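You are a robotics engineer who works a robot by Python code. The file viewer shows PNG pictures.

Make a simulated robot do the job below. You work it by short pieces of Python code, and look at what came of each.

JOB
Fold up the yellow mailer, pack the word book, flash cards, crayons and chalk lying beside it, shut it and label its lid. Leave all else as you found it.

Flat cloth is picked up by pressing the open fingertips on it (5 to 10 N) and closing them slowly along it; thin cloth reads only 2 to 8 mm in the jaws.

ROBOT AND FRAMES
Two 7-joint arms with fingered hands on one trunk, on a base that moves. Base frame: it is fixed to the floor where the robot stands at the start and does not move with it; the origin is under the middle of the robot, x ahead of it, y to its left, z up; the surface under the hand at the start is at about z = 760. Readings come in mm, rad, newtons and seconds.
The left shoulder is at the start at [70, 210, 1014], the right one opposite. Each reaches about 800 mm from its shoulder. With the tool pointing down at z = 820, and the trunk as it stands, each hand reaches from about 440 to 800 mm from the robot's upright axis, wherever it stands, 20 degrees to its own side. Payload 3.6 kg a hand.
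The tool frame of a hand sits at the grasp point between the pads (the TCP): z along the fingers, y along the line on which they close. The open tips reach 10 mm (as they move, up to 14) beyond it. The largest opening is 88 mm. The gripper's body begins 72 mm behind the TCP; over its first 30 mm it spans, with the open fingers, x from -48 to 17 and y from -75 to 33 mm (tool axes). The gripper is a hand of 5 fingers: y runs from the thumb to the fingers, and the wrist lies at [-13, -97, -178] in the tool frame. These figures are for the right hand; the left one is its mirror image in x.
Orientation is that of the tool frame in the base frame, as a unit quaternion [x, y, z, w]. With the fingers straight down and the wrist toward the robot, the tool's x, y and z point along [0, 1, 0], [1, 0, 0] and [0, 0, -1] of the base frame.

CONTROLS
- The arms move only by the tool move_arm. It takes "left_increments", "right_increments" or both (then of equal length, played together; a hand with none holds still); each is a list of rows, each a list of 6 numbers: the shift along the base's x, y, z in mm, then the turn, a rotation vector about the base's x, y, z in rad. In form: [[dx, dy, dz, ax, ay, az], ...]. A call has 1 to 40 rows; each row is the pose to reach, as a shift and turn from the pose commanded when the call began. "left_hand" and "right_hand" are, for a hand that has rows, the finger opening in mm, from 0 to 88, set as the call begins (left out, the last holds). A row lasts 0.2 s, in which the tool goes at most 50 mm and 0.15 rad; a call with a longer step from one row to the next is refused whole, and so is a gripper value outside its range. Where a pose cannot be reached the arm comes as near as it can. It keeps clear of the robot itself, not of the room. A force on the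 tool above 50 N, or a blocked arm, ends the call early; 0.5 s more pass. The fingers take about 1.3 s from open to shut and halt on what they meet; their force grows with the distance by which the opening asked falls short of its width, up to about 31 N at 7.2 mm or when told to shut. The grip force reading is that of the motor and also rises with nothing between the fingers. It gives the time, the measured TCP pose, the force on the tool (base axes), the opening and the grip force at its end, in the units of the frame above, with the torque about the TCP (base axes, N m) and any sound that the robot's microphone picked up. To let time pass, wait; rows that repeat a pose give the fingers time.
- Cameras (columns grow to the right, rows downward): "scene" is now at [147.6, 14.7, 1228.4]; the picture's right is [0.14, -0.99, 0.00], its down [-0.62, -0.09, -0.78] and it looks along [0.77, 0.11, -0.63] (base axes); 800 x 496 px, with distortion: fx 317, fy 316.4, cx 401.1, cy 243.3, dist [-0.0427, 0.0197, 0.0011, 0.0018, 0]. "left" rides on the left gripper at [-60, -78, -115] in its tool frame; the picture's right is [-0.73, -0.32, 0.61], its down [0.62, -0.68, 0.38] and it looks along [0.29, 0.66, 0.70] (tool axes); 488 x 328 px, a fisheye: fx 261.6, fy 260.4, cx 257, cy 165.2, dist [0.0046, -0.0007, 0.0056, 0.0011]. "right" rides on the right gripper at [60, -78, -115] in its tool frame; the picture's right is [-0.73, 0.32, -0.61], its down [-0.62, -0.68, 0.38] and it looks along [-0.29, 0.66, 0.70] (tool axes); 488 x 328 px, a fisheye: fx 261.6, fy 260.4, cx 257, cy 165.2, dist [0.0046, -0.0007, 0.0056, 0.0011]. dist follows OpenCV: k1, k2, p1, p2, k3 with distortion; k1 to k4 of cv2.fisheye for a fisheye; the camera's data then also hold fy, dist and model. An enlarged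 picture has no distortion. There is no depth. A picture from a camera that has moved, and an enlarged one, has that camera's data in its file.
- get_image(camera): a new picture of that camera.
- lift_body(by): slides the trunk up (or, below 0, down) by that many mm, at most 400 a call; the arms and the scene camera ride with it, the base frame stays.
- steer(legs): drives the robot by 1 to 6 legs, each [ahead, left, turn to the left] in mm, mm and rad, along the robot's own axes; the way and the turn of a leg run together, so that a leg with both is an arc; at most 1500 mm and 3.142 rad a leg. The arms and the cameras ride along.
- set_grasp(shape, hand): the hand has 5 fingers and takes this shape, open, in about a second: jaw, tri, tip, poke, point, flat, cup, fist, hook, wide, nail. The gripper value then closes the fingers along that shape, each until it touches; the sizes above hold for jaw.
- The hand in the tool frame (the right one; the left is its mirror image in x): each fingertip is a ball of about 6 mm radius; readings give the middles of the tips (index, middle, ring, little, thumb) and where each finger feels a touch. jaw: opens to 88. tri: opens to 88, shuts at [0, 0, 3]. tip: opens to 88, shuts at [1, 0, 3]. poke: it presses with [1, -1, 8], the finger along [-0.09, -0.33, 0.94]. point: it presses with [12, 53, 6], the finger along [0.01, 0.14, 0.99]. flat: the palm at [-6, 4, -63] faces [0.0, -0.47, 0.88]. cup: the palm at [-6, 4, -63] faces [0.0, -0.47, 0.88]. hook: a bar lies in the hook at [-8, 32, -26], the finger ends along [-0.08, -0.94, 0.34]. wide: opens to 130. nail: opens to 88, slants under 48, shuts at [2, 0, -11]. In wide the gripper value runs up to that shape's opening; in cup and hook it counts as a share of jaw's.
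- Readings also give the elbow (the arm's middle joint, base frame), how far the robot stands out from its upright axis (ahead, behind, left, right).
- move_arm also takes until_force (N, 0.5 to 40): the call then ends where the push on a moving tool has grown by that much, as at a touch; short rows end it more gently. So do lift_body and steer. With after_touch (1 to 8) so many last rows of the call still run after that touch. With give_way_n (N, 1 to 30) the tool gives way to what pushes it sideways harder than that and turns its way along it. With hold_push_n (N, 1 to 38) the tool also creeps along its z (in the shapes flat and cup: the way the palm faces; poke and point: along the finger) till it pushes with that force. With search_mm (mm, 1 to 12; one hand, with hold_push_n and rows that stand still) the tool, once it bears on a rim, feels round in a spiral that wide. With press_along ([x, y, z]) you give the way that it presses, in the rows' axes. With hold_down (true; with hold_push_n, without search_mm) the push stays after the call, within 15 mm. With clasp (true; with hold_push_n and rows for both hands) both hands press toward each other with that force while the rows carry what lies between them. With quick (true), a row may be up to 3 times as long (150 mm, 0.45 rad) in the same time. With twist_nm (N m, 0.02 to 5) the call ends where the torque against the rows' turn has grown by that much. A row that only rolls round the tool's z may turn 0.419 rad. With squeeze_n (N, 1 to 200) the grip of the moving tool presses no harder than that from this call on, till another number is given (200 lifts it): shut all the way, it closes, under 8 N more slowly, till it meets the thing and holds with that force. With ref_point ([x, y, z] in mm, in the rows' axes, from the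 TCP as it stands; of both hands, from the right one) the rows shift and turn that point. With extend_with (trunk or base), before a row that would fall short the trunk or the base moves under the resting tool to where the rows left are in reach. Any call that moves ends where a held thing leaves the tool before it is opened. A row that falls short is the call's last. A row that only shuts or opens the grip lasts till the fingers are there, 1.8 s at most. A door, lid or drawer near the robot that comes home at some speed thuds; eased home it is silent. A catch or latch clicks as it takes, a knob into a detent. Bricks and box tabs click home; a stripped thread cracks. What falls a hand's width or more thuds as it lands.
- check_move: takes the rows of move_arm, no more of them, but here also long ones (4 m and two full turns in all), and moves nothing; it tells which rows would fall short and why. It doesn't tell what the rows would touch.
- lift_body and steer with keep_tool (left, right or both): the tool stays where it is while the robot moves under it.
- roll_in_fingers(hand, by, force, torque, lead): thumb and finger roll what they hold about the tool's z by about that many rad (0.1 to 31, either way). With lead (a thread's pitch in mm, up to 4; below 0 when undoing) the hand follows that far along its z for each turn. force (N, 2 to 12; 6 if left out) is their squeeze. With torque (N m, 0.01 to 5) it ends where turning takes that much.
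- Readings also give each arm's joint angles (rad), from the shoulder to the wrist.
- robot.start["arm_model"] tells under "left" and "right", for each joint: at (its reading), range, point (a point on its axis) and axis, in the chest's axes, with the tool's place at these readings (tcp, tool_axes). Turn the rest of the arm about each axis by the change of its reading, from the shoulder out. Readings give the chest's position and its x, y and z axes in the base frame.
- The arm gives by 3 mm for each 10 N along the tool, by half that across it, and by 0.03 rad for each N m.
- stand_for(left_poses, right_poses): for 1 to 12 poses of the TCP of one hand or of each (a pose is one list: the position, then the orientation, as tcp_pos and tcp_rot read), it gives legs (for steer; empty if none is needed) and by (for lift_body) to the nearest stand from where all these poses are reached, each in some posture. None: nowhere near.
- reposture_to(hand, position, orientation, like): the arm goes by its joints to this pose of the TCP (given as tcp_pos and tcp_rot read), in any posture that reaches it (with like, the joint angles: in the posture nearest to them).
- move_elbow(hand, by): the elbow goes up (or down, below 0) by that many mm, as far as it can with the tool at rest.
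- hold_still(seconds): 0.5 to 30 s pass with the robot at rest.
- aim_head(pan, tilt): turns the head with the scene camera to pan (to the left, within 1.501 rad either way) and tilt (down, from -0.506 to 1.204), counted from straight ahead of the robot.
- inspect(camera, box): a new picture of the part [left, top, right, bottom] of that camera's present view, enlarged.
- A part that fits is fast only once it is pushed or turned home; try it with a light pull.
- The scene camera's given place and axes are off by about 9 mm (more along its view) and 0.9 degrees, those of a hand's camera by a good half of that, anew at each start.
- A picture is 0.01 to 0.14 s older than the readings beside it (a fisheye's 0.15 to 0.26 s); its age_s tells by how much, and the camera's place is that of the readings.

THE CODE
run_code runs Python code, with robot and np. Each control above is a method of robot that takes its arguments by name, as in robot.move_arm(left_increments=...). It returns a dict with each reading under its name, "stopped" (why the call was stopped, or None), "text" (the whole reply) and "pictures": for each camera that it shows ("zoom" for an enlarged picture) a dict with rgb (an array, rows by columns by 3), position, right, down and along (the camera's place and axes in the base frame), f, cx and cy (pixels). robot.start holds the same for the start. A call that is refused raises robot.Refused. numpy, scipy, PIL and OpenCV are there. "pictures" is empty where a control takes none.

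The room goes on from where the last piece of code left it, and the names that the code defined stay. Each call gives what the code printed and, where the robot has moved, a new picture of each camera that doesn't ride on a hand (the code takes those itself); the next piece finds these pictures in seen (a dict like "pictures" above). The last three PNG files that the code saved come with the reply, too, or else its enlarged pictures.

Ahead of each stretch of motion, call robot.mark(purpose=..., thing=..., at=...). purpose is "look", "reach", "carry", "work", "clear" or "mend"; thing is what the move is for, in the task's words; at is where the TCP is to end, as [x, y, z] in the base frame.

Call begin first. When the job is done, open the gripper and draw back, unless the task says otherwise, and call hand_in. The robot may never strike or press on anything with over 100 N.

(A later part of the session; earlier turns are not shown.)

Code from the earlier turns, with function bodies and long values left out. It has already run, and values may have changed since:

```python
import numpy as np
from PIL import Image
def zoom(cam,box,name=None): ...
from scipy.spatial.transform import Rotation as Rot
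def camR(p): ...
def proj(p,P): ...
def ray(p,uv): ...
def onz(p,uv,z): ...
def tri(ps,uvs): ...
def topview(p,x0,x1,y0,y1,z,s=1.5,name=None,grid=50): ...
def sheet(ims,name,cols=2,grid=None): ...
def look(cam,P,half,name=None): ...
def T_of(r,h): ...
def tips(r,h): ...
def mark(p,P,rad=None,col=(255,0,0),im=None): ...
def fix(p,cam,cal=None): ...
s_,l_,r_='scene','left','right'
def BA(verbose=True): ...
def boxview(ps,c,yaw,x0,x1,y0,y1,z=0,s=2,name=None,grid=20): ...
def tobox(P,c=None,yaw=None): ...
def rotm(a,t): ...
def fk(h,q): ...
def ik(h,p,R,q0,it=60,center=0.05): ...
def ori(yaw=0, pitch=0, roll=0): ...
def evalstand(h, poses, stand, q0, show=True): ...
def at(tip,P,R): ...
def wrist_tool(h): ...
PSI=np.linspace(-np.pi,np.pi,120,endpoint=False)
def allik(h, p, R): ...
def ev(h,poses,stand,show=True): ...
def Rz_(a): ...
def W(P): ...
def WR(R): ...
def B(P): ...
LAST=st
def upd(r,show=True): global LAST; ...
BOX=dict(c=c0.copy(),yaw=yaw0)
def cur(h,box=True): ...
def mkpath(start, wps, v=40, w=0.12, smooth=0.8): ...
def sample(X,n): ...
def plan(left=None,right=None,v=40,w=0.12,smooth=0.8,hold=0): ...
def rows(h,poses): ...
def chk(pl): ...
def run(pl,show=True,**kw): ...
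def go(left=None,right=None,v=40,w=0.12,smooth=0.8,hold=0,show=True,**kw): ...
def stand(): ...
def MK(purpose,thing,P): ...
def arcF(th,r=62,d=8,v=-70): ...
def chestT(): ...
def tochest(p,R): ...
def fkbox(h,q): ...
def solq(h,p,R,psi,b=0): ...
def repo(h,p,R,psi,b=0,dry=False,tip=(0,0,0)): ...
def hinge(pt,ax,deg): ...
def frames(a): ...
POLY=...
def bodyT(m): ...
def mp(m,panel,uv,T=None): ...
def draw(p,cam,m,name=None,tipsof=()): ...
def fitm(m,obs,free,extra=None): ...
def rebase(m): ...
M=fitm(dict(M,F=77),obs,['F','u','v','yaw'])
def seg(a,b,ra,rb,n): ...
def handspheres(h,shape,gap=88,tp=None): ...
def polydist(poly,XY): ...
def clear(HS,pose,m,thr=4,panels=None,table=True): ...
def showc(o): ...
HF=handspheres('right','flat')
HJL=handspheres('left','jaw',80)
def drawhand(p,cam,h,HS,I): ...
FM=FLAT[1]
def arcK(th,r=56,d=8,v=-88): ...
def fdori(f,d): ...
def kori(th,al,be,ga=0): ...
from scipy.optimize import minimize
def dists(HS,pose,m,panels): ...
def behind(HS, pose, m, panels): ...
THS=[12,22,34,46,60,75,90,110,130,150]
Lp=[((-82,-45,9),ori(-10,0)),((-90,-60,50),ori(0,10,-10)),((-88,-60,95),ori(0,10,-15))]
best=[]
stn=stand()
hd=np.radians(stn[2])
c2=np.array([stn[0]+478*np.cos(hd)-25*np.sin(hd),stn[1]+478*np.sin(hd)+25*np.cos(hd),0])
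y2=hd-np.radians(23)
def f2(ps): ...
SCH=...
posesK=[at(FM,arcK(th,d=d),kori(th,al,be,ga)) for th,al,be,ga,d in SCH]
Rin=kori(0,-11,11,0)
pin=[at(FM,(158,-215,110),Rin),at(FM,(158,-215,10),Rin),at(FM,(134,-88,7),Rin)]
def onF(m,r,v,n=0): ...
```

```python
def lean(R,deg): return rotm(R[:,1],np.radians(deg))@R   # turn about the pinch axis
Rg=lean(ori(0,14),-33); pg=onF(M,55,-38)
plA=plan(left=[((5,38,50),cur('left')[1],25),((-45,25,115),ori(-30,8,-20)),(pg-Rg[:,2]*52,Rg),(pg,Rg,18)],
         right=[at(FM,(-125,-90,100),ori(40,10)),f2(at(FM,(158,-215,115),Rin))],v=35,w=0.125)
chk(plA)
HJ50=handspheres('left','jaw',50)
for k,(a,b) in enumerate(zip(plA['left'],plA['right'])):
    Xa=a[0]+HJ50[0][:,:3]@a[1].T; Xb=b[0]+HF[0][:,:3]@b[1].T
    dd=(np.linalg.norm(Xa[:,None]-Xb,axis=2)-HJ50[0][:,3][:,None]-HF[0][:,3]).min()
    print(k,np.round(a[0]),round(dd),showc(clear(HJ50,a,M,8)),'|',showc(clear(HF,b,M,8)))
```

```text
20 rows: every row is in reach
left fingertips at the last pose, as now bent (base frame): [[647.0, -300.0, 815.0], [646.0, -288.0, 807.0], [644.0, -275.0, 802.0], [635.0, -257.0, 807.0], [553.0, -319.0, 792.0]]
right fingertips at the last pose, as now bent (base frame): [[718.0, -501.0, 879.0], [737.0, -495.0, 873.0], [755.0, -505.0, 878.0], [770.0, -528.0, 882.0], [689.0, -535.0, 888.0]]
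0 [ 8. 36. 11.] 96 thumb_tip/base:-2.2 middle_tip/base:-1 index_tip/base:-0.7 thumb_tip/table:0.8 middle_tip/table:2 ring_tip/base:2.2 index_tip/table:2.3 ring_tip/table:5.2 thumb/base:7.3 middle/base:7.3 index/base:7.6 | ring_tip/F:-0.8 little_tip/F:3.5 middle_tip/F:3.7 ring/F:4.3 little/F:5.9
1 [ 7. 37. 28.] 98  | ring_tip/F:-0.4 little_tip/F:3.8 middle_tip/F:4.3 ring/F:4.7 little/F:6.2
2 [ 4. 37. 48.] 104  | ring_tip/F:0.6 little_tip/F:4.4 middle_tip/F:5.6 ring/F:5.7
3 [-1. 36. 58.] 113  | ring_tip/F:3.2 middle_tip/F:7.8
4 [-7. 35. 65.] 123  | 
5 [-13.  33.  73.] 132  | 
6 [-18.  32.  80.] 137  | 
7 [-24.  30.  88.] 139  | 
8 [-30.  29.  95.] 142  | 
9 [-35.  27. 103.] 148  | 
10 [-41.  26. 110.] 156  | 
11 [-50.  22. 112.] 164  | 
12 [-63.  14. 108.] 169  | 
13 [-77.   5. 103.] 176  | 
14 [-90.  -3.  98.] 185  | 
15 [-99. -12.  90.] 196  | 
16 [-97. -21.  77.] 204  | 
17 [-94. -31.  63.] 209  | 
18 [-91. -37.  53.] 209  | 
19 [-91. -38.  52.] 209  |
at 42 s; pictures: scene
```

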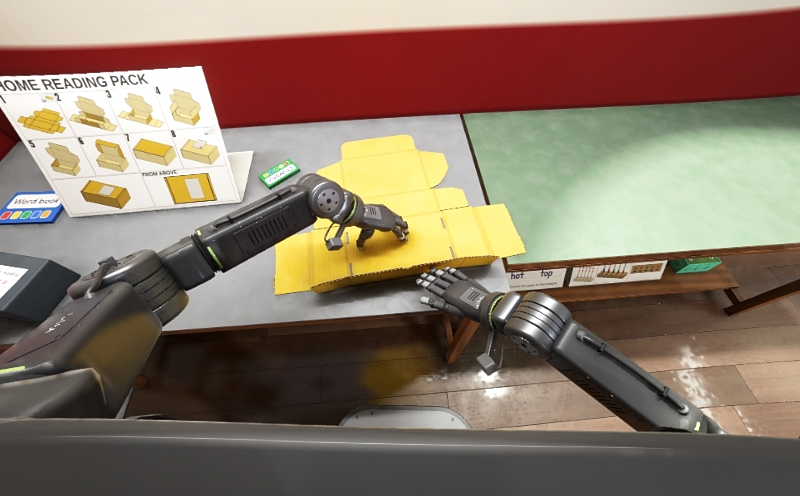

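```python
def cmdpose(h):
    p,R=cur(h); F=np.array(LAST.get(h+'_mean force',LAST[h+'_force']))@Rz_(BOX['yaw'])
    if np.linalg.norm(F)>4 and UNLOAD.get(h,False):
        Ft=R.T@F; p=p-R@(Ft*[0.15,0.15,0.3])
    return p,R
UNLOAD={'left':True,'right':True}
def rows(h,poses):
    p0,R0=cmdpose(h); Rb=Rz_(BOX['yaw'])
    return [np.r_[Rb@(p-p0),Rb@Rot.from_matrix(R@R0.T).as_rotvec()].round(4).tolist() for p,R in poses]
MK('reach','front wall of the mailer',pg)
r=run(plA,left_hand=45)
print(pg,Rot.from_matrix(cur('left')[1]@Rg.T).as_rotvec(degrees=True))
Zh=look('scene',W((0,0,30)),170)
draw(Zh,s_,M,'a.png',('left','right'))
Image.fromarray(robot.get_image(camera='left')['pictures']['left']['rgb']).resize((976,656)).save('b.png')
```

```text
t 46.7 stopped: None base [180.1, -302.2, 0.078] chest z 1182.3
  L box [-91.6 -38.2  48.2] ypr [ -9.5  15.4 -32.5] F [-0.4 -0.3 -0.7] gap 44.5 grip 0.1 q [0.063, 0.325, -0.909, 2.039, -0.394, -0.983, 1.428]
  R box [ -48.3 -328.9   71.2] ypr [66.7 17.2 -0. ] F [ 0.6  0.2 -0.8] gap 80.3 grip 0.1 q [0.637, 0.911, -0.686, 1.155, 2.032, -1.281, -1.545]
  > left joints allow a turn about the tool's z of: [5.934, -0.698]
  > right joints allow a turn about the tool's z of: [0.873, -0.175]
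[-90.82 -38.    51.6 ] [-0.4   1.04 -1.14]
at 47 s; pictures: scene, a.png, b.png
```

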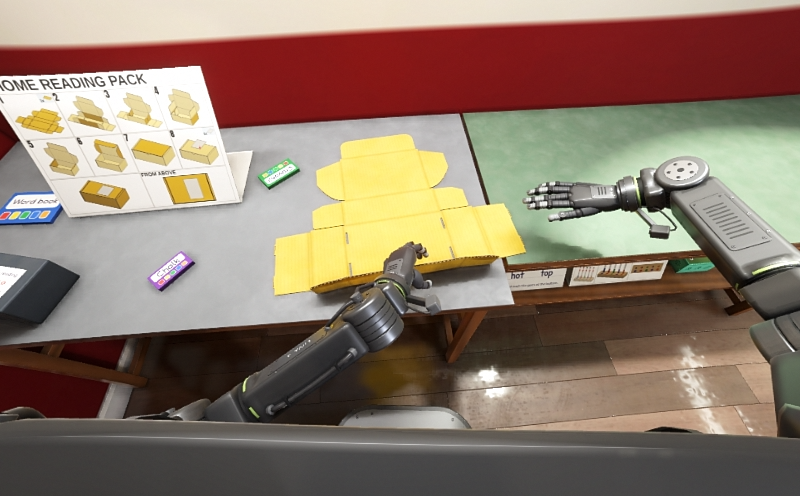

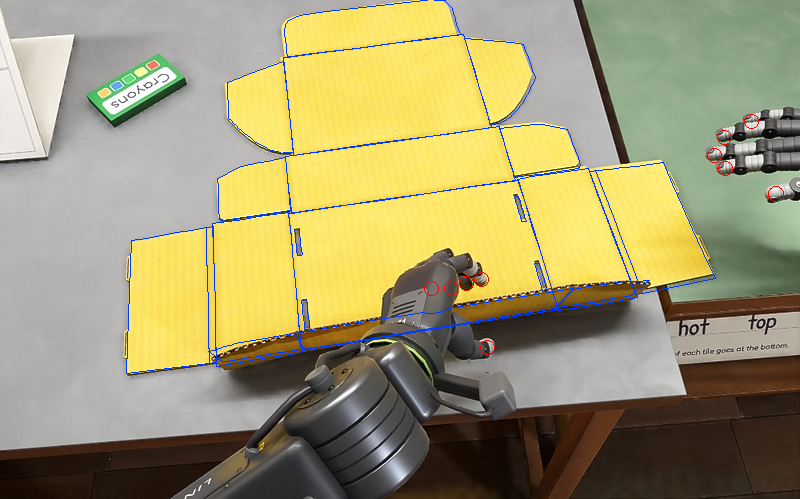

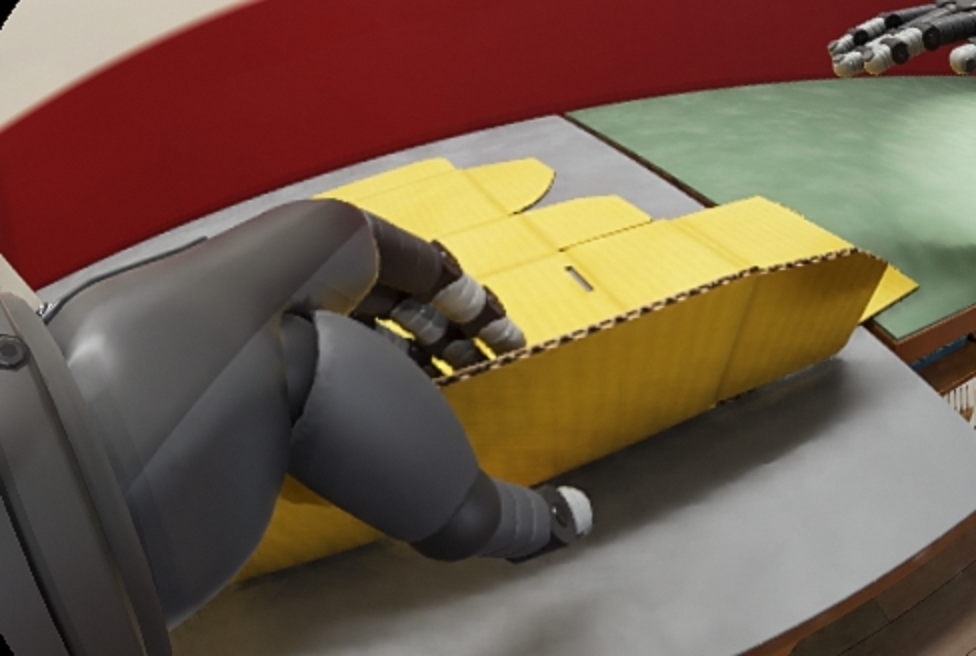

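```python
MK('carry','yellow mailer',f2((pg+[0,0,45],Rg))[0])
r=upd(robot.move_arm(left_increments=[[0]*6],left_hand=0,squeeze_n=16))
print(r['left_fingertips'])
g=cur('left'); wp=[]
for t in np.linspace(0,1,7)[1:]:
    lift=min(1,0.25+t); Rr=rotm(np.array([1.,0,0]),np.radians(-7*lift)); Ry=Rz_(y2*t)
    wp.append((c2*t+Ry@(g[0]+[0,0,45*lift]),Ry@Rr@g[1]))
pl=plan(left=wp,v=15,w=0.07); rr=chk(pl)
if 'every row' in rr['text']: r=run(pl)
Zh=look('scene',W((40,-20,30)),170,'a.png')
Image.fromarray(robot.get_image(camera='right')['pictures']['right']['rgb']).resize((976,656)).save('b.png')
```

```text
t 49.2 stopped: None base [180.1, -302.2, 0.078] chest z 1183.7
  L box [-91.7 -38.3  48.2] ypr [ -9.6  15.4 -32.2] F [ 1.  -0.5  0.6] gap 0.0 grip 16.7 q [0.063, 0.325, -0.911, 2.037, -0.394, -0.977, 1.428]
  R box [ -48.3 -329.4   71.3] ypr [66.5 17.2  0. ] F [0.3 1.  0.1] gap 80.3 grip 0.1 q [0.649, 0.918, -0.714, 1.152, 2.049, -1.272, -1.552]
  > left_mean force: [0.09, 0.07, 0.02]
  > left_touch: [[-5.5, 0.9, 3.0], [8.6, 1.2, 3.5], [23.3, 1.5, 0.9], [35.7, 1.0, -10.4], [0.9, -2.1, 3.2]]
  > right_mean force: [-0.11, 0.08, 0.07]
  > left joints allow a turn about the tool's z of: [5.934, -0.698]
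[[-5.2, 5.4, 3.0], [9.2, 4.9, 4.0], [23.1, 5.3, 0.1], [36.0, 4.2, -10.2], [0.6, -6.0, 3.2]]
12 rows: every row is in reach
left fingertips at the last pose, as now bent (base frame): [[559.0, -253.0, 856.0], [564.0, -245.0, 847.0], [569.0, -233.0, 841.0], [573.0, -217.0, 840.0], [551.0, -248.0, 851.0]]
t 52.2 stopped: None base [180.1, -302.2, 0.078] chest z 1182.8
  L box [-117.1   31.5   92.4] ypr [-44.4  17.1 -39.2] F [ 1.  -0.7 -1.1] gap 0.0 grip 16.1 q [0.438, 0.934, -1.131, 2.173, 0.494, -0.398, 1.094]
  R box [ -48.3 -328.7   71.5] ypr [66.5 17.2  0. ] F [ 0.  -0.9 -0.2] gap 80.3 grip 0.1 q [0.648, 0.92, -0.712, 1.154, 2.051, -1.271, -1.552]
  > left_touch: [[-8.7, 3.0, 3.7], [7.9, -0.7, 2.5], [20.9, -4.0, -0.7], -, [-0.8, -2.4, 2.1]]
  > left joints allow a turn about the tool's z of: [5.236, -2.094]
at 52 s; pictures: scene, a.png, b.png
```

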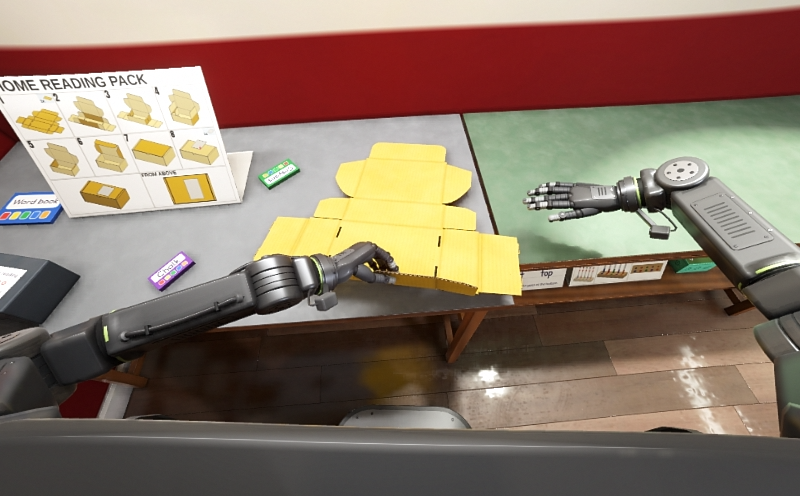

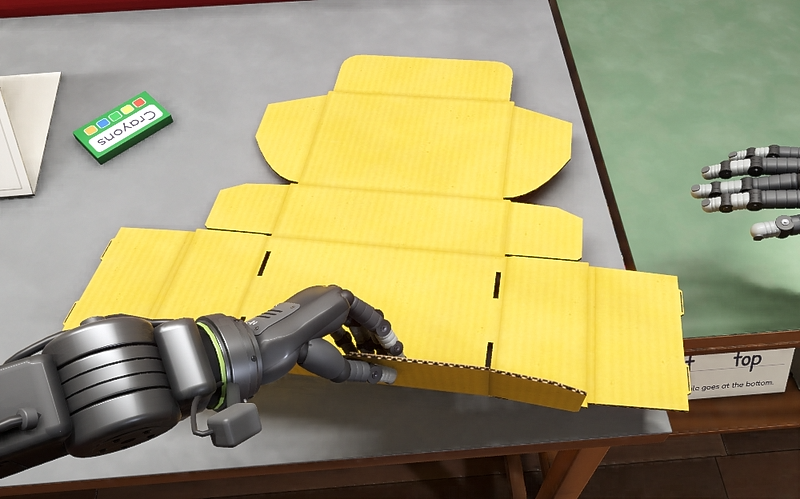

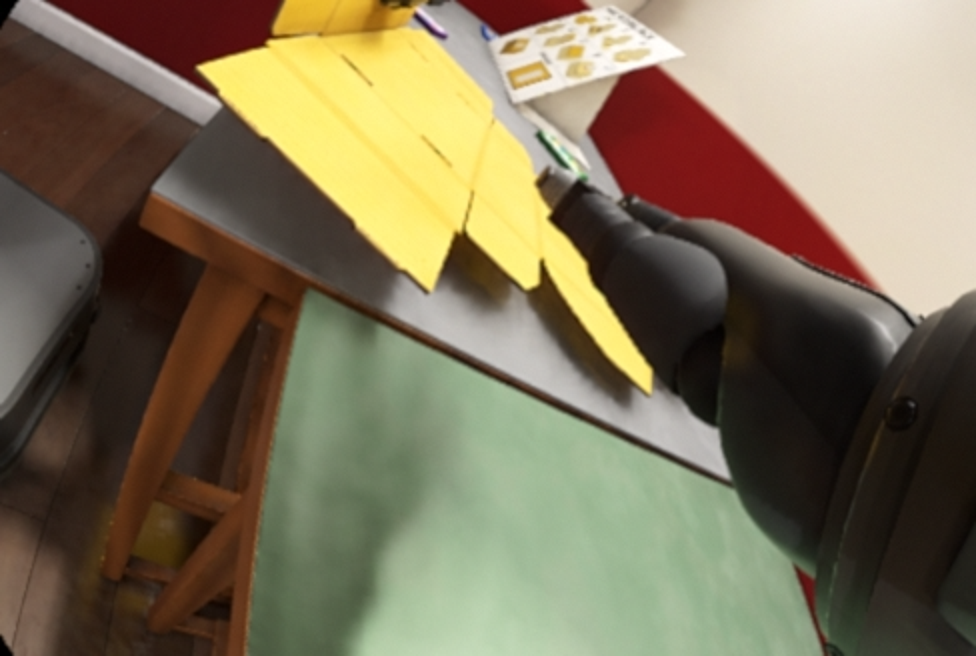

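```python
Pr=robot.get_image(camera='right')['pictures']['right']
obs=[(s_,Zh,'base',(40.5,111.75),(264,263)),(s_,Zh,'base',(40.5,-111.75),(497,285)),(s_,Zh,'iL',(71.5,273.2),(121,227)),(s_,Zh,'iR',(-71,-273.2),(690,410)),(s_,Zh,'iR',(71.5,-273.2),(679,275)),(s_,Zh,'eKR',(134,-187.7),(583,218)),(s_,Zh,'eKL',(134,187.7),(220,190)),
(s_,Zh,'wR',(272.5,-173.5),(572,122)),(s_,Zh,'wL',(272.5,173.5),(268,104)),(s_,Zh,'lid',(301.5,-107.5),(515,101)),(s_,Zh,'lid',(301.5,107.5),(329,91)),(s_,Zh,'F',(-151.5,-116),(520,372)),
(r_,Pr,'iR',(-71,-273.2),(98,33)),(r_,Pr,'iR',(71.5,-273.2),(215,145.5)),(r_,Pr,'eKR',(134,-187.7),(265,145)),(r_,Pr,'wR',(272.5,-173.5),(325.5,196.5)),(r_,Pr,'base',(40.5,-111.75),(218.5,74.5)),(r_,Pr,'base',(-40.5,-111.75),(179,35))]
M3=fitm(dict(M,u=-20,v=30,w=30,yaw=-18,roll=-7,pitch=5),obs,['u','v','w','yaw','pitch','roll','K','F','oR','oL','lid'])
draw(Zh,s_,M3,'a.png',('left','right'))
for k in ('base','K','eKR','wR','iL','iR'): print(k,mp(M3,k,POLY[k]).round(0).tolist())
```

```text
{'u': -29.7, 'v': 31.8, 'w': 37.3, 'yaw': -18.3, 'pitch': 7.0, 'roll': -2.4, 'K': 2.0, 'F': 71.4, 'oR': 0.4, 'oL': -0.9, 'lid': 1.4} res mm [  1.5   0.4   4.3  -0.   -2.    1.    5.4  -0.2   1.9  -0.4   2.7   0.2  -1.4  -1.1   1.    1.   -2.3  -1.2  -1.4   0.9  -1.9  -0.9 -13.4  -1.   -2.1   0.7
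   1.2   3.1  -1.3   0.9   1.1   3.3   0.2  -0.4  -1.6  -2.1]
base [[-138.0, -57.0, 52.0], [6.0, -105.0, 33.0], [79.0, 121.0, 23.0], [-65.0, 168.0, 42.0]]
K [[6.0, -102.0, 33.0], [78.0, -126.0, 26.0], [149.0, 95.0, 17.0], [78.0, 118.0, 23.0]]
eKR [[10.0, -103.0, 32.0], [-11.0, -168.0, 35.0], [-9.0, -173.0, 35.0], [39.0, -188.0, 31.0], [58.0, -169.0, 29.0], [76.0, -125.0, 26.0]]
wR [[83.0, -119.0, 26.0], [81.0, -131.0, 26.0], [84.0, -143.0, 26.0], [92.0, -162.0, 26.0], [106.0, -182.0, 25.0], [122.0, -201.0, 24.0], [174.0, -218.0, 21.0], [216.0, -162.0, 17.0]]
iL [[-38.0, 245.0, 37.0], [-13.0, 314.0, 32.0], [122.0, 269.0, 15.0], [102.0, 199.0, 19.0]]
iR [[-161.0, -136.0, 55.0], [-181.0, -206.0, 58.0], [-47.0, -250.0, 41.0], [-22.0, -182.0, 37.0]]
at 52 s; pictures: a.png
```

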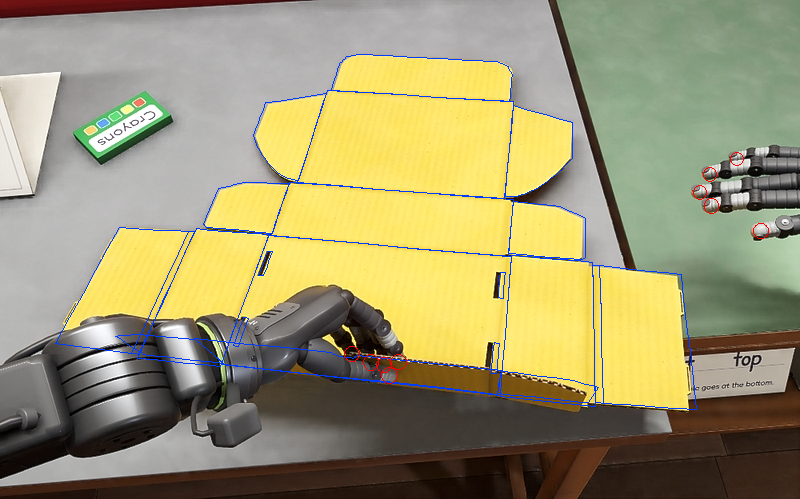

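```python
obs.pop(11)
M3=fitm(M3,obs,['u','v','w','yaw','pitch','roll','K','oR','oL','lid'])
cc=np.array([M3['u'],M3['v'],0]); g=cur('left'); wp=[]
for t in np.linspace(0,1,4)[1:]:
    Ry=Rz_(np.radians(-17*t)); Rr=rotm(Rz_(np.radians(-20))@[1.,0,0],np.radians(-5*t))
    wp.append((cc+Ry@(g[0]-cc)+np.array([10,-8,6])*t,Ry@Rr@g[1]))
pl=plan(left=wp,v=12,w=0.06); rr=chk(pl)
if 'every row' in rr['text']: r=run(pl)
Zh=look('scene',W((20,0,30)),170,'a.png')
Pr=zoom('right',[70,0,370,250],'b.png')
```

```text
{'u': -26.1, 'v': 35.2, 'w': 33.0, 'yaw': -19.2, 'pitch': 6.8, 'roll': -3.6, 'K': 2.2, 'oR': -0.0, 'oL': 0.0, 'lid': 1.5} res mm [ 0.2  0.5  0.4 -0.2 -0.1  0.  -0.3  0.5 -1.3  0.1  0.3 -0.1 -0.2 -0.1  0.8  0.1 -0.1  0.1 -1.3  0.2 -0.3 -0.2 -0.5 -0.7  0.9  0.2 -1.1 -0.7  1.9  2.5  0.4
  0.3 -0.7 -1. ]
8 rows: every row is in reach
left fingertips at the last pose, as now bent (base frame): [[563.0, -234.0, 865.0], [570.0, -225.0, 853.0], [576.0, -215.0, 846.0], [586.0, -202.0, 844.0], [557.0, -226.0, 859.0]]
t 54.2 stopped: None base [180.1, -302.2, 0.078] chest z 1181.8
  L box [-102.8   51.2   98.7] ypr [-63.1  19.6 -43.9] F [ 0.4  0.2 -1. ] gap 0.0 grip 15.9 q [1.517, 0.843, -2.339, 1.953, 1.0, 0.316, 0.981]
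  R box [ -48.1 -328.6   71.5] ypr [66.5 17.2  0. ] F [-0.1  0.7 -0.2] gap 80.3 grip 0.0 q [0.648, 0.923, -0.712, 1.159, 2.051, -1.269, -1.548]
  > left_touch: [[-6.7, 2.7, 3.0], [7.5, -1.4, 3.0], [21.8, -5.2, -0.2], -, [-0.9, -2.6, 1.4]]
  > left joints allow a turn about the tool's z of: [1.745, -0.175]
at 54 s; pictures: scene, a.png, b.png
```

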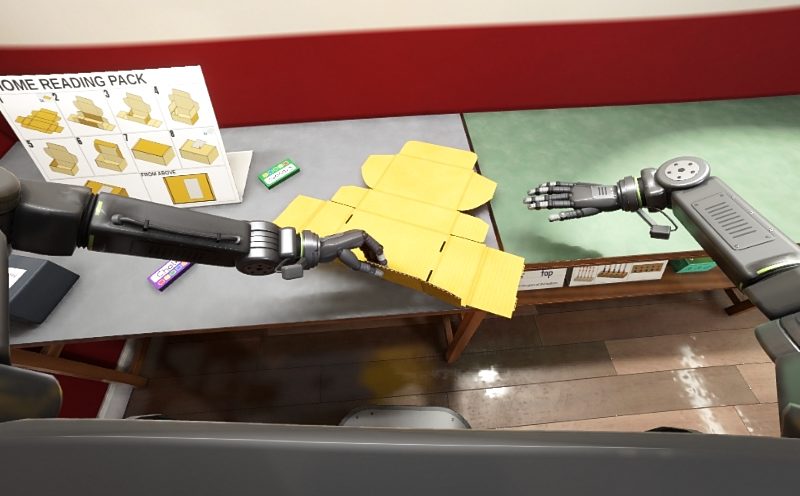

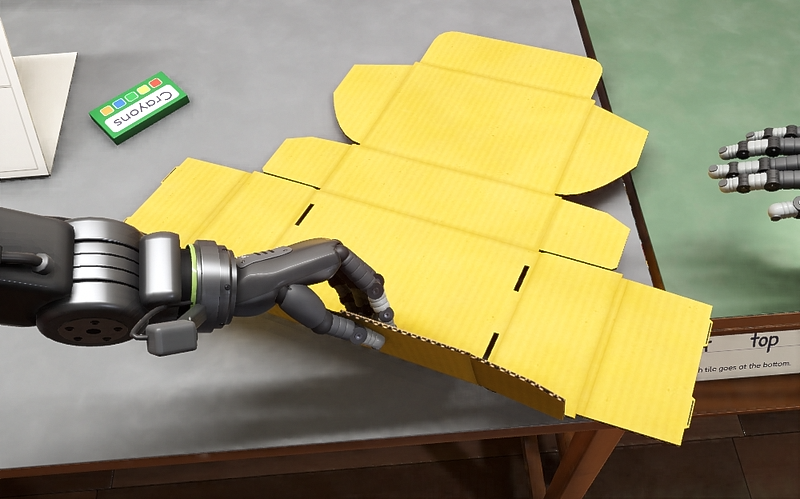

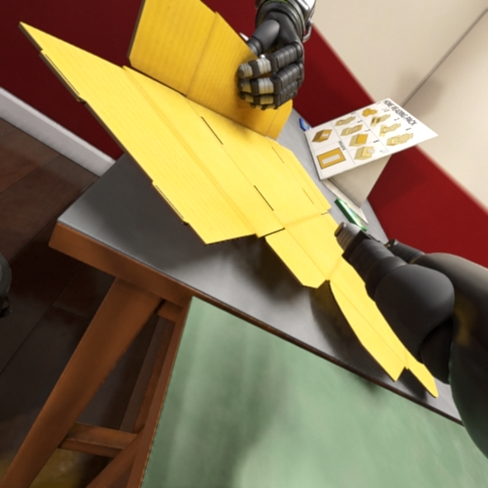

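```python
obs=[(s_,Zh,'base',(40.5,111.75),(305,214)),(s_,Zh,'base',(40.5,-111.75),(521.5,278)),(s_,Zh,'base',(-40.5,-111.75),(491,346)),(s_,Zh,'iL',(71.5,273.2),(188,157)),(s_,Zh,'iR',(-71,-273.2),(680,445)),(s_,Zh,'iR',(71.5,-273.2),(712,306)),(s_,Zh,'eKR',(134,-187.7),(630,229)),(s_,Zh,'eKL',(134,187.7),(287,139)),
(s_,Zh,'wR',(272.5,-173.5),(648,130)),(s_,Zh,'wL',(272.5,173.5),(354,65)),(s_,Zh,'lid',(301.5,-107.5),(594,100)),(s_,Zh,'lid',(301.5,107.5),(416,62)),
(r_,Pr,'iR',(-71,-273.2),(21,23)),(r_,Pr,'iR',(71.5,-273.2),(207,243)),(r_,Pr,'wR',(272.5,-173.5),(395,381)),(r_,Pr,'base',(40.5,-111.75),(264,198)),(r_,Pr,'base',(-40.5,-111.75),(212,130)),(r_,Pr,'eFR',(-146.5,-163),(205,3))]
M3=fitm(dict(M3,yaw=-36),obs[:-1],['u','v','w','yaw','pitch','roll','K','oR','oL','lid'])
draw(Zh,s_,M3,'a.png',('left','right')); draw(Pr,r_,M3,'b.png',('left','right'))
M=dict(M3); rebase(M)
for k in ('base','K','eKR','wR','iL','iR'): print(k,mp(M,k,POLY[k]).round(0).tolist())
TE=np.array([[484.9,-65.9,759],[565.2,-490,759],[1178,-383,759]]); print('table',B(TE))
plI=plan(right=[at(FM,(160,-222,70),Rin),at(FM,(158,-215,9),Rin,),at(FM,(136,-88,7),Rin)+(20,)],v=28,smooth=0.6); chk(plI)
for b in plI['right']: print(np.round(b[0]+b[1]@FM),showc(clear(HF,b,M,5)))
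```

```text
{'u': -14.4, 'v': 30.5, 'w': 36.1, 'yaw': -33.5, 'pitch': 7.2, 'roll': -5.1, 'K': 0.9, 'oR': -0.1, 'oL': -0.2, 'lid': 3.5} res mm [-0.5  0.1 -0.4 -0.3 -1.   0.6  0.1 -0.  -0.2 -0.1 -0.1 -0.9 -0.1  0.2 -0.9  0.1  0.8  0.8  0.5  0.6  0.4  0.1 -1.1 -0.4 -0.7 -0.6 -0.4  0.7  1.5  1.4  0.
 -0.2  0.5  0.4]
{'c': array([ 654.8 , -220.04,  761.8 ]), 'yaw': np.float64(-0.3110586551861852)} stand [-422.  -223.6   22.5  420. ]
base [[-75.0, -118.0, 56.0], [77.0, -118.0, 37.0], [75.0, 118.0, 16.0], [-77.0, 118.0, 35.0]]
K [[77.0, -116.0, 37.0], [152.0, -115.0, 28.0], [149.0, 116.0, 8.0], [75.0, 116.0, 16.0]]
eKR [[81.0, -116.0, 36.0], [81.0, -183.0, 42.0], [85.0, -187.0, 42.0], [135.0, -187.0, 37.0], [147.0, -162.0, 33.0], [150.0, -115.0, 29.0]]
wR [[155.0, -107.0, 28.0], [157.0, -119.0, 29.0], [163.0, -130.0, 29.0], [177.0, -145.0, 30.0], [197.0, -160.0, 30.0], [218.0, -172.0, 30.0], [273.0, -172.0, 28.0], [295.0, -106.0, 21.0]]
iL [[-76.0, 200.0, 27.0], [-74.0, 272.0, 20.0], [68.0, 272.0, 3.0], [71.0, 200.0, 9.0]]
iR [[-71.0, -200.0, 63.0], [-67.0, -272.0, 69.0], [74.0, -272.0, 51.0], [76.0, -200.0, 44.0]]
table [[-208.92   94.74   -2.8 ]
 [  -2.67 -284.43   -2.8 ]
 [ 547.97    4.99   -2.8 ]]
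13 rows: every row is in reach
right fingertips at the last pose, as now bent (base frame): [[736.0, -351.0, 773.0], [755.0, -345.0, 767.0], [772.0, -354.0, 773.0], [788.0, -377.0, 777.0], [707.0, -385.0, 782.0]]
[ 165. -235.  108.] 
[ 162. -228.   87.] 
[ 160. -221.   62.] 
[ 159. -218.   37.] 
[ 158. -213.   14.] 
[ 155. -198.    9.] 
[ 152. -180.    8.] middle_tip/table:5
[ 149. -162.    8.] index/eKR:2.5 middle_tip/table:4.7
[ 146. -143.    8.] index/eKR:-5.5 middle_tip/table:4.4
[ 142. -125.    8.] index/eKR:-8.8 little/wR:-0.4 middle/eKR:1.9 middle_tip/table:4.1
[ 139. -107.    7.] index/eKR:-9.6 little/wR:-8 middle/eKR:-3.1 palm/eKR:-2.2 thumb/eKR:1.5 ring/wR:2.4 middle_tip/table:3.8 little_tip/wR:4.8
[137. -91.   7.] palm/eKR:-10.6 index/eKR:-9.1 middle/eKR:-7.6 little/wR:-7.5 thumb/eKR:-4.1 ring/wR:-2.2 index/K:-1.1 middle/K:3.2 middle_tip/table:3.6 ring/lid:3.8 little_tip/wR:3.8 little/lid:4.3 ring/K:4.4 ring/eKR:4.4 little_tip/lid:4.5
[136. -88.   7.] palm/eKR:-10.4 index/eKR:-8.9 middle/eKR:-8.4 little/wR:-7.3 thumb/eKR:-4.3 ring/wR:-3 index/K:-1.6 little/lid:1.6 middle/K:2.4 ring/lid:2.5 ring/K:2.9 middle_tip/table:3.5 little_tip/lid:3.6 ring/eKR:3.6 little_tip/wR:3.6
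at 54 s; pictures: scene, a.png, b.png
```

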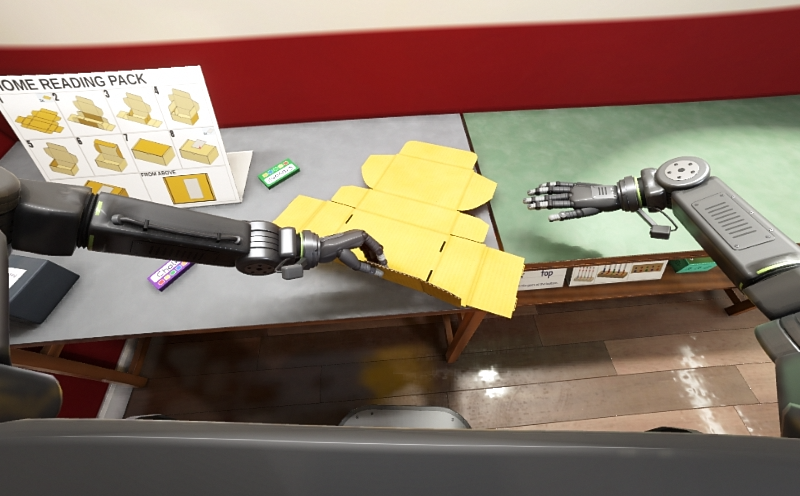

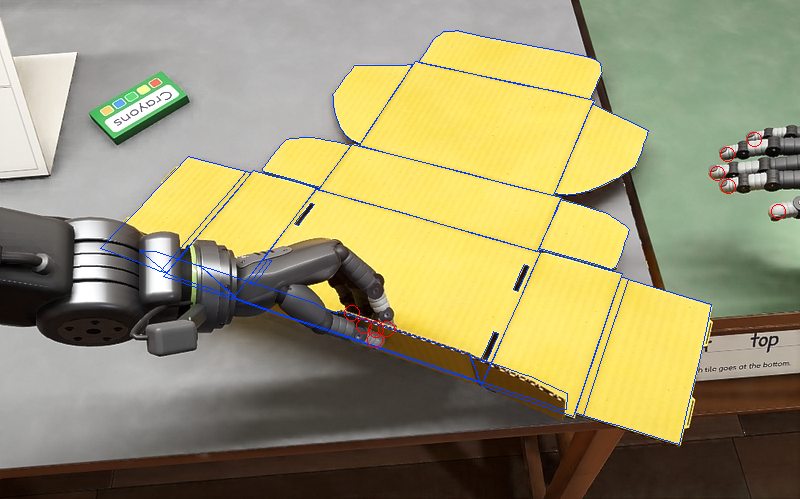

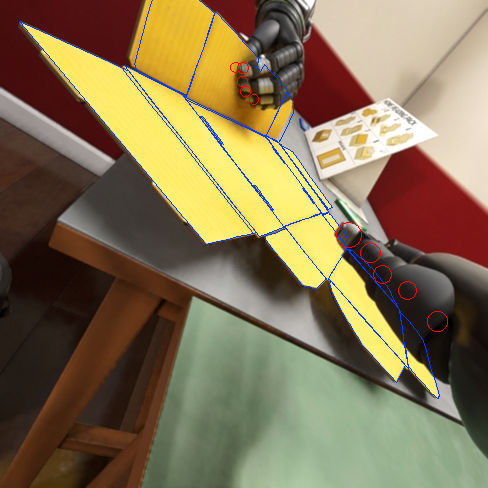

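```python
g=cur('left')
plI=plan(right=[at(FM,(160,-222,70),Rin),at(FM,(158,-215,9),Rin,),at(FM,(136,-88,7),Rin)+(20,)],left=[(g[0]+[3,0,22],g[1],5),(g[0]+[3,0,23],g[1],0.2)],v=28,smooth=0.6)
rr=chk(plI)
MK('reach','back wall of the mailer',plI['right'][-1][0])
if 'every row' in rr['text']: r=run(plI)
print(B(tips(r,'right')))
Zh=look('scene',W((40,-20,30)),170,'a.png')
draw(Zh,s_,M,'b.png',('left','right'))
Pr=zoom('right',[70,0,370,250],'c.png')
```

```text
13 rows: every row is in reach
left fingertips at the last pose, as now bent (base frame): [[566.0, -235.0, 888.0], [572.0, -226.0, 876.0], [578.0, -214.0, 868.0], [589.0, -203.0, 867.0], [560.0, -227.0, 882.0]]
right fingertips at the last pose, as now bent (base frame): [[736.0, -351.0, 773.0], [755.0, -345.0, 767.0], [772.0, -354.0, 773.0], [788.0, -377.0, 777.0], [707.0, -385.0, 782.0]]
t 57.8 stopped: None base [180.1, -302.2, 0.078] chest z 1181.8
  L box [-82.2 -31.4 122.2] ypr [-29.9  19.9 -44.1] F [ 0.3 -0.4  0.2] gap 0.0 grip 15.4 q [1.566, 0.876, -2.32, 2.004, 0.925, 0.272, 1.082]
  R box [ 139.8 -167.   -31.7] ypr [101.   16.8   0.2] F [-0.9  0.  -0.3] gap 80.3 grip 0.1 q [0.668, 0.531, -0.827, 0.939, 1.869, -1.054, -1.58]
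  > left_touch: [[-4.9, 3.2, 3.0], [8.9, -0.4, 3.0], [22.5, -5.3, -0.7], -, [2.4, -1.5, 2.7]]
  > left joints allow a turn about the tool's z of: [1.745, -3.491]
  > right joints allow a turn about the tool's z of: [0.698, -0.524]
[[ 117.27  -98.43   12.12]
 [ 133.86  -87.49    5.67]
 [ 152.63  -90.13   11.16]
 [ 175.44 -107.31   15.65]
 [ 100.66 -139.66   20.15]]
at 58 s; pictures: scene, a.png, b.png, c.png
```

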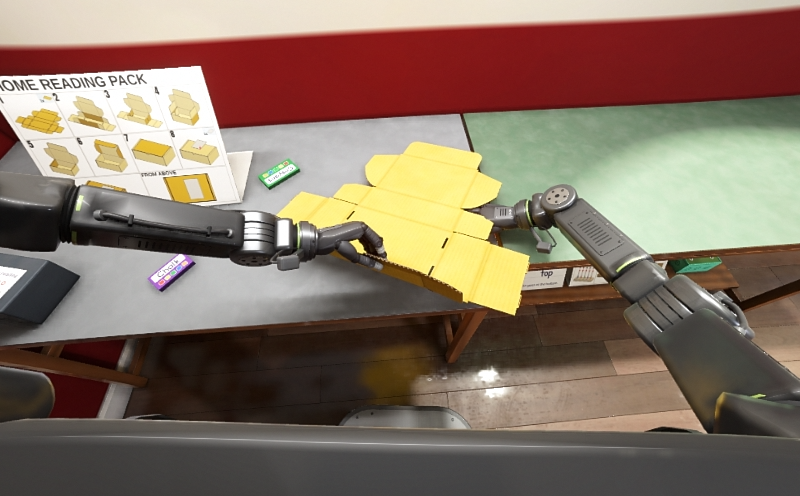

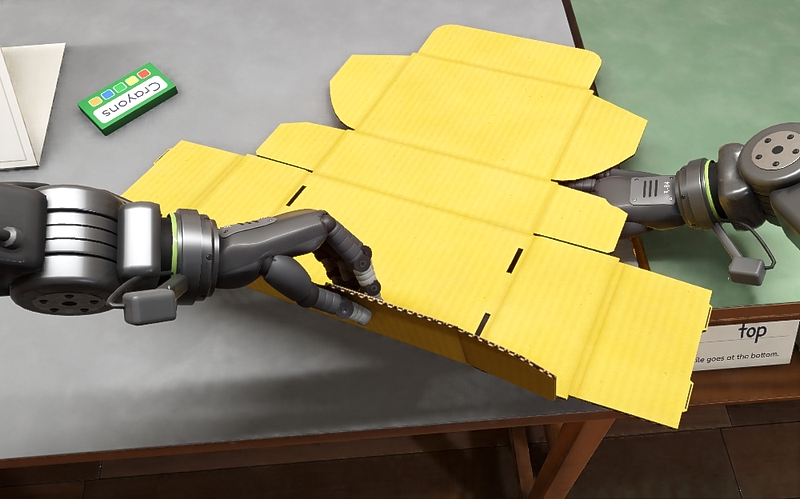

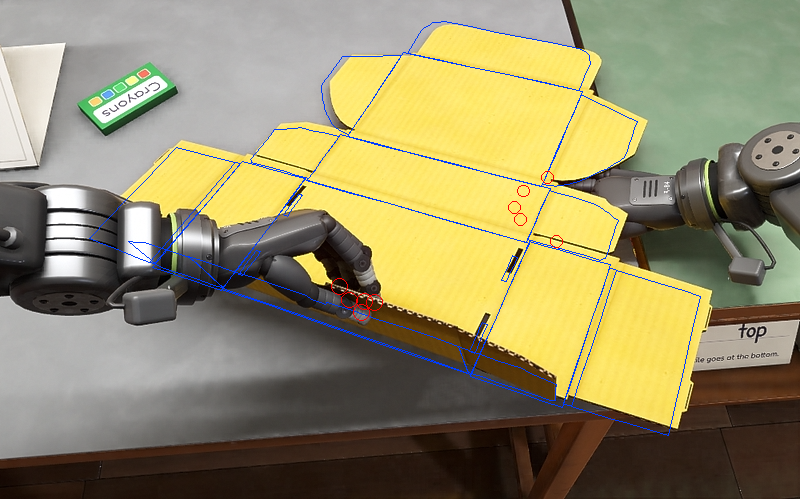

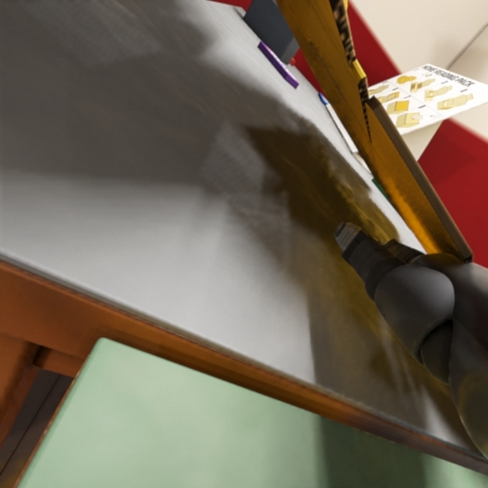

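```python
def psi_of(h,q=None):
    q=np.array(LAST[h+'_joint angles']) if q is None else q
    p,R,_,_=fk(h,q); Q,Mg,E=allik(h,p,R); k=np.unravel_index(np.abs(Q-q).max(2).argmin(),Mg.shape); return round(np.degrees(PSI[k[0]])),'-+'[k[1]]
print(psi_of('left'),psi_of('right'))
g=cur('left')
low=(g[0]+[-8,0,-56],rotm(np.array([0,1.,0]),np.radians(-8))@g[1])
for yw,pt,ro in ((-10,0,0),(-20,0,0),(-20,0,-8)):
    hp=(np.array([-78,-40,9.]),ori(yw,pt,ro)); ev('left',[low,hp],stand())
    chk(plan(left=[low,(hp[0]+[0,0,35],hp[1]),hp],v=20))
    print(showc(clear(HJL,hp,dict(M,w=0,pitch=0,roll=0,K=0,F=77),8)))
```

```text
(117, '+') (60, '-')
    [-90. -31.  66.] | - m0.65 psi 50 [5..128] | + m0.65 psi 77 [5..128]
    [-78. -40.   9.] | - m0.45 psi 99 [-6..128] | + m-0.02 psi 74 []
15 rows: every row is in reach
left fingertips at the last pose, as now bent (base frame): [[571.0, -242.0, 767.0], [575.0, -228.0, 767.0], [576.0, -214.0, 772.0], [585.0, -206.0, 781.0], [563.0, -232.0, 767.0]]
middle_tip/base:-1.6 index_tip/base:-0.7 ring_tip/base:1.4 middle_tip/table:1.4 index_tip/table:2.3 thumb_tip/table:2.7 thumb/F:3.1 ring_tip/table:4.4 palm/F:7.5 middle/base:7.6
    [-90. -31.  66.] | - m0.65 psi 50 [5..128] | + m0.65 psi 77 [5..128]
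    [-78. -40.   9.] | - m0.47 psi 74 [-3..128] | + m0.11 psi 59 [36..95]
15 rows: every row is in reach
left fingertips at the last pose, as now bent (base frame): [[570.0, -243.0, 767.0], [576.0, -230.0, 767.0], [580.0, -216.0, 772.0], [590.0, -209.0, 781.0], [563.0, -231.0, 767.0]]
middle_tip/base:-1.6 index_tip/base:-0.7 ring_tip/base:1.4 middle_tip/table:1.4 thumb/F:1.9 index_tip/table:2.3 thumb_tip/table:2.7 ring_tip/table:4.4 palm/F:7 middle/base:7.6
    [-90. -31.  66.] | - m0.65 psi 50 [5..128] | + m0.65 psi 77 [5..128]
    [-78. -40.   9.] | - m0.51 psi 63 [-3..128] | + m0.30 psi 59 [-3..108]
14 rows: every row is in reach
left fingertips at the last pose, as now bent (base frame): [[569.0, -243.0, 768.0], [576.0, -230.0, 766.0], [580.0, -216.0, 769.0], [591.0, -208.0, 777.0], [563.0, -232.0, 767.0]]
middle_tip/base:-2.8 ring_tip/base:-1.8 thumb/F:-1.2 index_tip/base:0 middle_tip/table:0.2 ring_tip/table:1.2 thumb_tip/table:2.7 index_tip/table:3 middle/base:6.3 ring/base:7
at 58 s; pictures: scene
```

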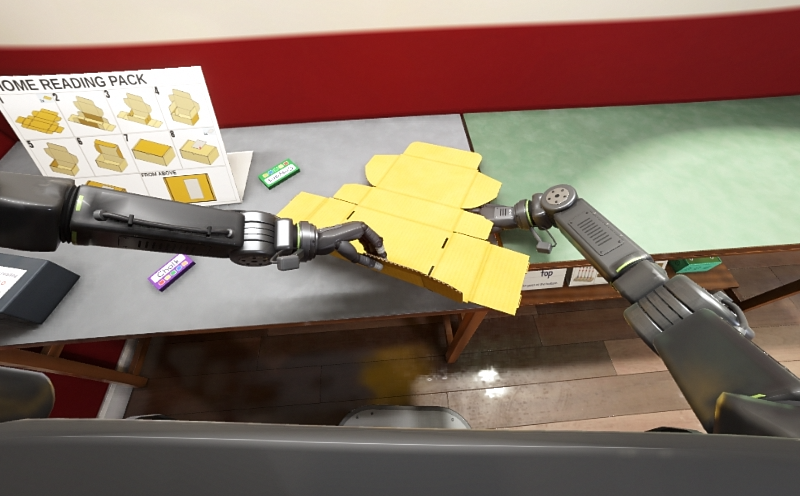

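```python
MK('carry','yellow mailer',low[0])
r=go(left=[low],v=14,smooth=0.6)
Zh=look('scene',W((40,-20,30)),170,'a.png')
```

```text
t 59.4 stopped: None base [180.1, -302.2, 0.078] chest z 1181.8
  L box [-91.7 -32.   65.6] ypr [-35.5  28.6 -39.6] F [0.9 0.1 0.5] gap 0.0 grip 16.1 q [1.257, 0.892, -2.161, 1.876, 0.909, 0.37, 0.822]
  R box [ 139.6 -167.2  -31.9] ypr [101.   16.8   0.2] F [-0.5  0.7 -0.4] gap 80.3 grip 0.0 q [0.667, 0.531, -0.827, 0.939, 1.868, -1.052, -1.58]
  > left_touch: [[-5.0, 2.4, 2.6], [8.8, -0.9, 3.5], [22.6, -4.9, -0.9], -, [2.0, -0.8, 2.8]]
  > left joints allow a turn about the tool's z of: [6.283, -0.175]
at 59 s; pictures: scene, a.png
```

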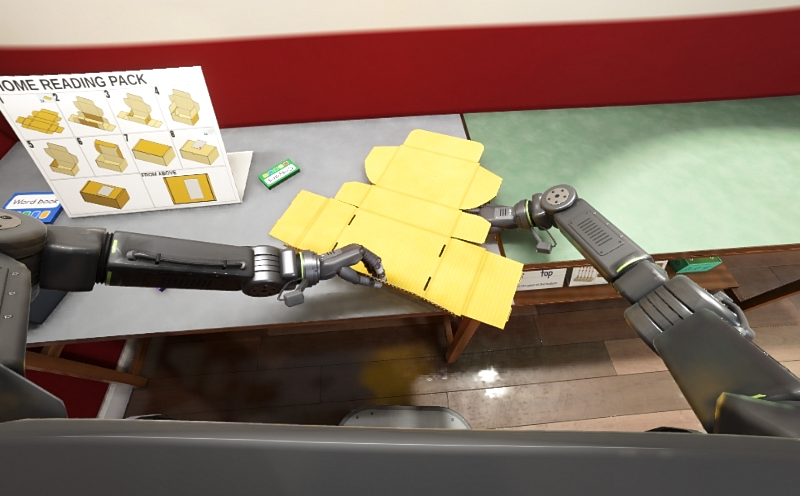

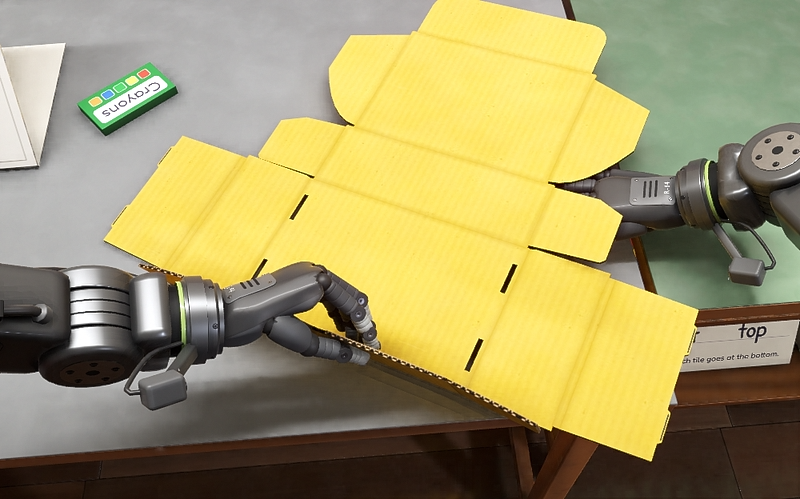

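```python
Pr=zoom('right',[70,0,370,250])
obs=[(s_,Zh,'base',(40.5,111.75),(299,207)),(s_,Zh,'base',(40.5,-111.75),(508,278)),(s_,Zh,'base',(-40.5,-111.75),(474,355)),(s_,Zh,'iL',(71.5,273.2),(183,136)),(s_,Zh,'iL',(-71,273.2),(104,240)),(s_,Zh,'iR',(-71,-273.2),(651,462)),(s_,Zh,'iR',(71.5,-273.2),(700,310)),(s_,Zh,'eKR',(134,-187.7),(623,215)),(s_,Zh,'eKL',(134,187.7),(281,120)),
(s_,Zh,'wR',(272.5,-173.5),(650,111)),(s_,Zh,'wL',(272.5,173.5),(351,35)),(s_,Zh,'lid',(301.5,-107.5),(597,75)),(s_,Zh,'lid',(301.5,107.5),(413,32))]
M3=fitm(dict(M,pitch=-4,F=77),obs,['u','v','w','yaw','pitch','roll','K','lid','eKR'])
draw(Zh,s_,M3,'a.png',('left','right')); draw(Pr,r_,M3,'b.png',('left','right'))
for k in ('base','K','iL'): print(k,mp(M3,k,POLY[k]).round(0).tolist())
```

```text
{'u': -0.4, 'v': -0.6, 'w': 23.8, 'yaw': -1.7, 'pitch': -3.3, 'roll': -4.4, 'K': -3.9, 'lid': 6.6, 'eKR': 11.6} res mm [-1.5 -2.9  0.6 -0.5 -0.3 -1.   1.2  2.2 -0.3  1.8  0.5  0.4 -0.5  0.   0.1 -0.   0.2 -0.5  0.7  1.7 -0.1 -0.2 -0.6  1.2  0.  -2.1]
base [[-81.0, -116.0, 29.0], [72.0, -121.0, 37.0], [80.0, 115.0, 19.0], [-73.0, 120.0, 10.0]]
K [[72.0, -118.0, 37.0], [147.0, -121.0, 36.0], [155.0, 110.0, 19.0], [80.0, 113.0, 19.0]]
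iL [[-67.0, 201.0, 4.0], [-62.0, 274.0, -2.0], [80.0, 269.0, 7.0], [80.0, 197.0, 12.0]]
at 59 s; pictures: a.png, b.png
```

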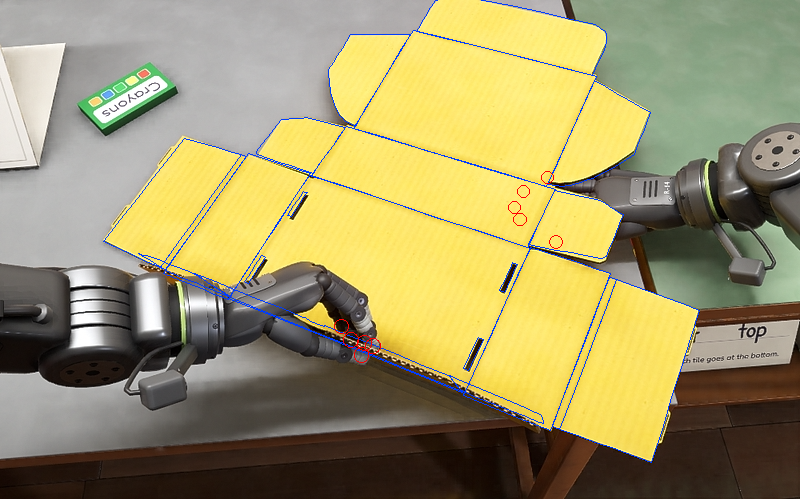

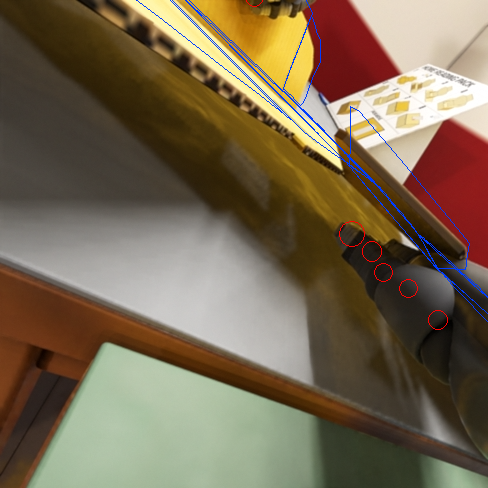

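```python
RH=ori(-15,-3,-3); g=cur('left')
MK('reach','floor of the mailer',(-78,-52,10))
pl=plan(left=[(g[0]+[0,0,-6],g[1],2.5),((-80,-50,48),RH,12)],w=0.11); rr=chk(pl)
if 'every row' in rr['text']: r=run(pl,left_hand=88)
print(B(tips(r,'left')))
Zh=look('scene',W((40,-20,30)),170,'a.png')
Pl=robot.get_image(camera='left')['pictures']['left']; Image.fromarray(Pl['rgb']).resize((976,656)).save('b.png')
```

```text
13 rows: every row is in reach
left fingertips at the last pose, as now bent (base frame): [[567.0, -251.0, 807.0], [572.0, -238.0, 806.0], [575.0, -224.0, 811.0], [585.0, -216.0, 819.0], [559.0, -241.0, 807.0]]
t 67.4 stopped: None base [180.1, -302.2, 0.078] chest z 1181.8
  L box [-80.6 -51.4  47.4] ypr [-15.1  -2.9  -3. ] F [-0.  -0.9 -0.4] gap 86.0 grip 0.0 q [0.845, 0.693, -1.473, 2.138, 0.489, -1.105, 0.888]
  R box [ 139.6 -167.4  -31.8] ypr [100.9  16.8   0.1] F [-0.   0.1 -0.5] gap 80.3 grip 0.1 q [0.668, 0.531, -0.827, 0.939, 1.869, -1.054, -1.58]
  > left_touch: [-, -, -, -, [-3.8, -23.3, -49.9]]
  > left joints allow a turn about the tool's z of: [3.665, -0.349]
[[ -32.78  -69.12   42.54]
 [ -30.55  -54.46   40.85]
 [ -27.37  -43.18   42.84]
 [ -23.67  -28.49   58.81]
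 [-130.29  -38.33   49.64]]
at 67 s; pictures: scene, a.png, b.png
```

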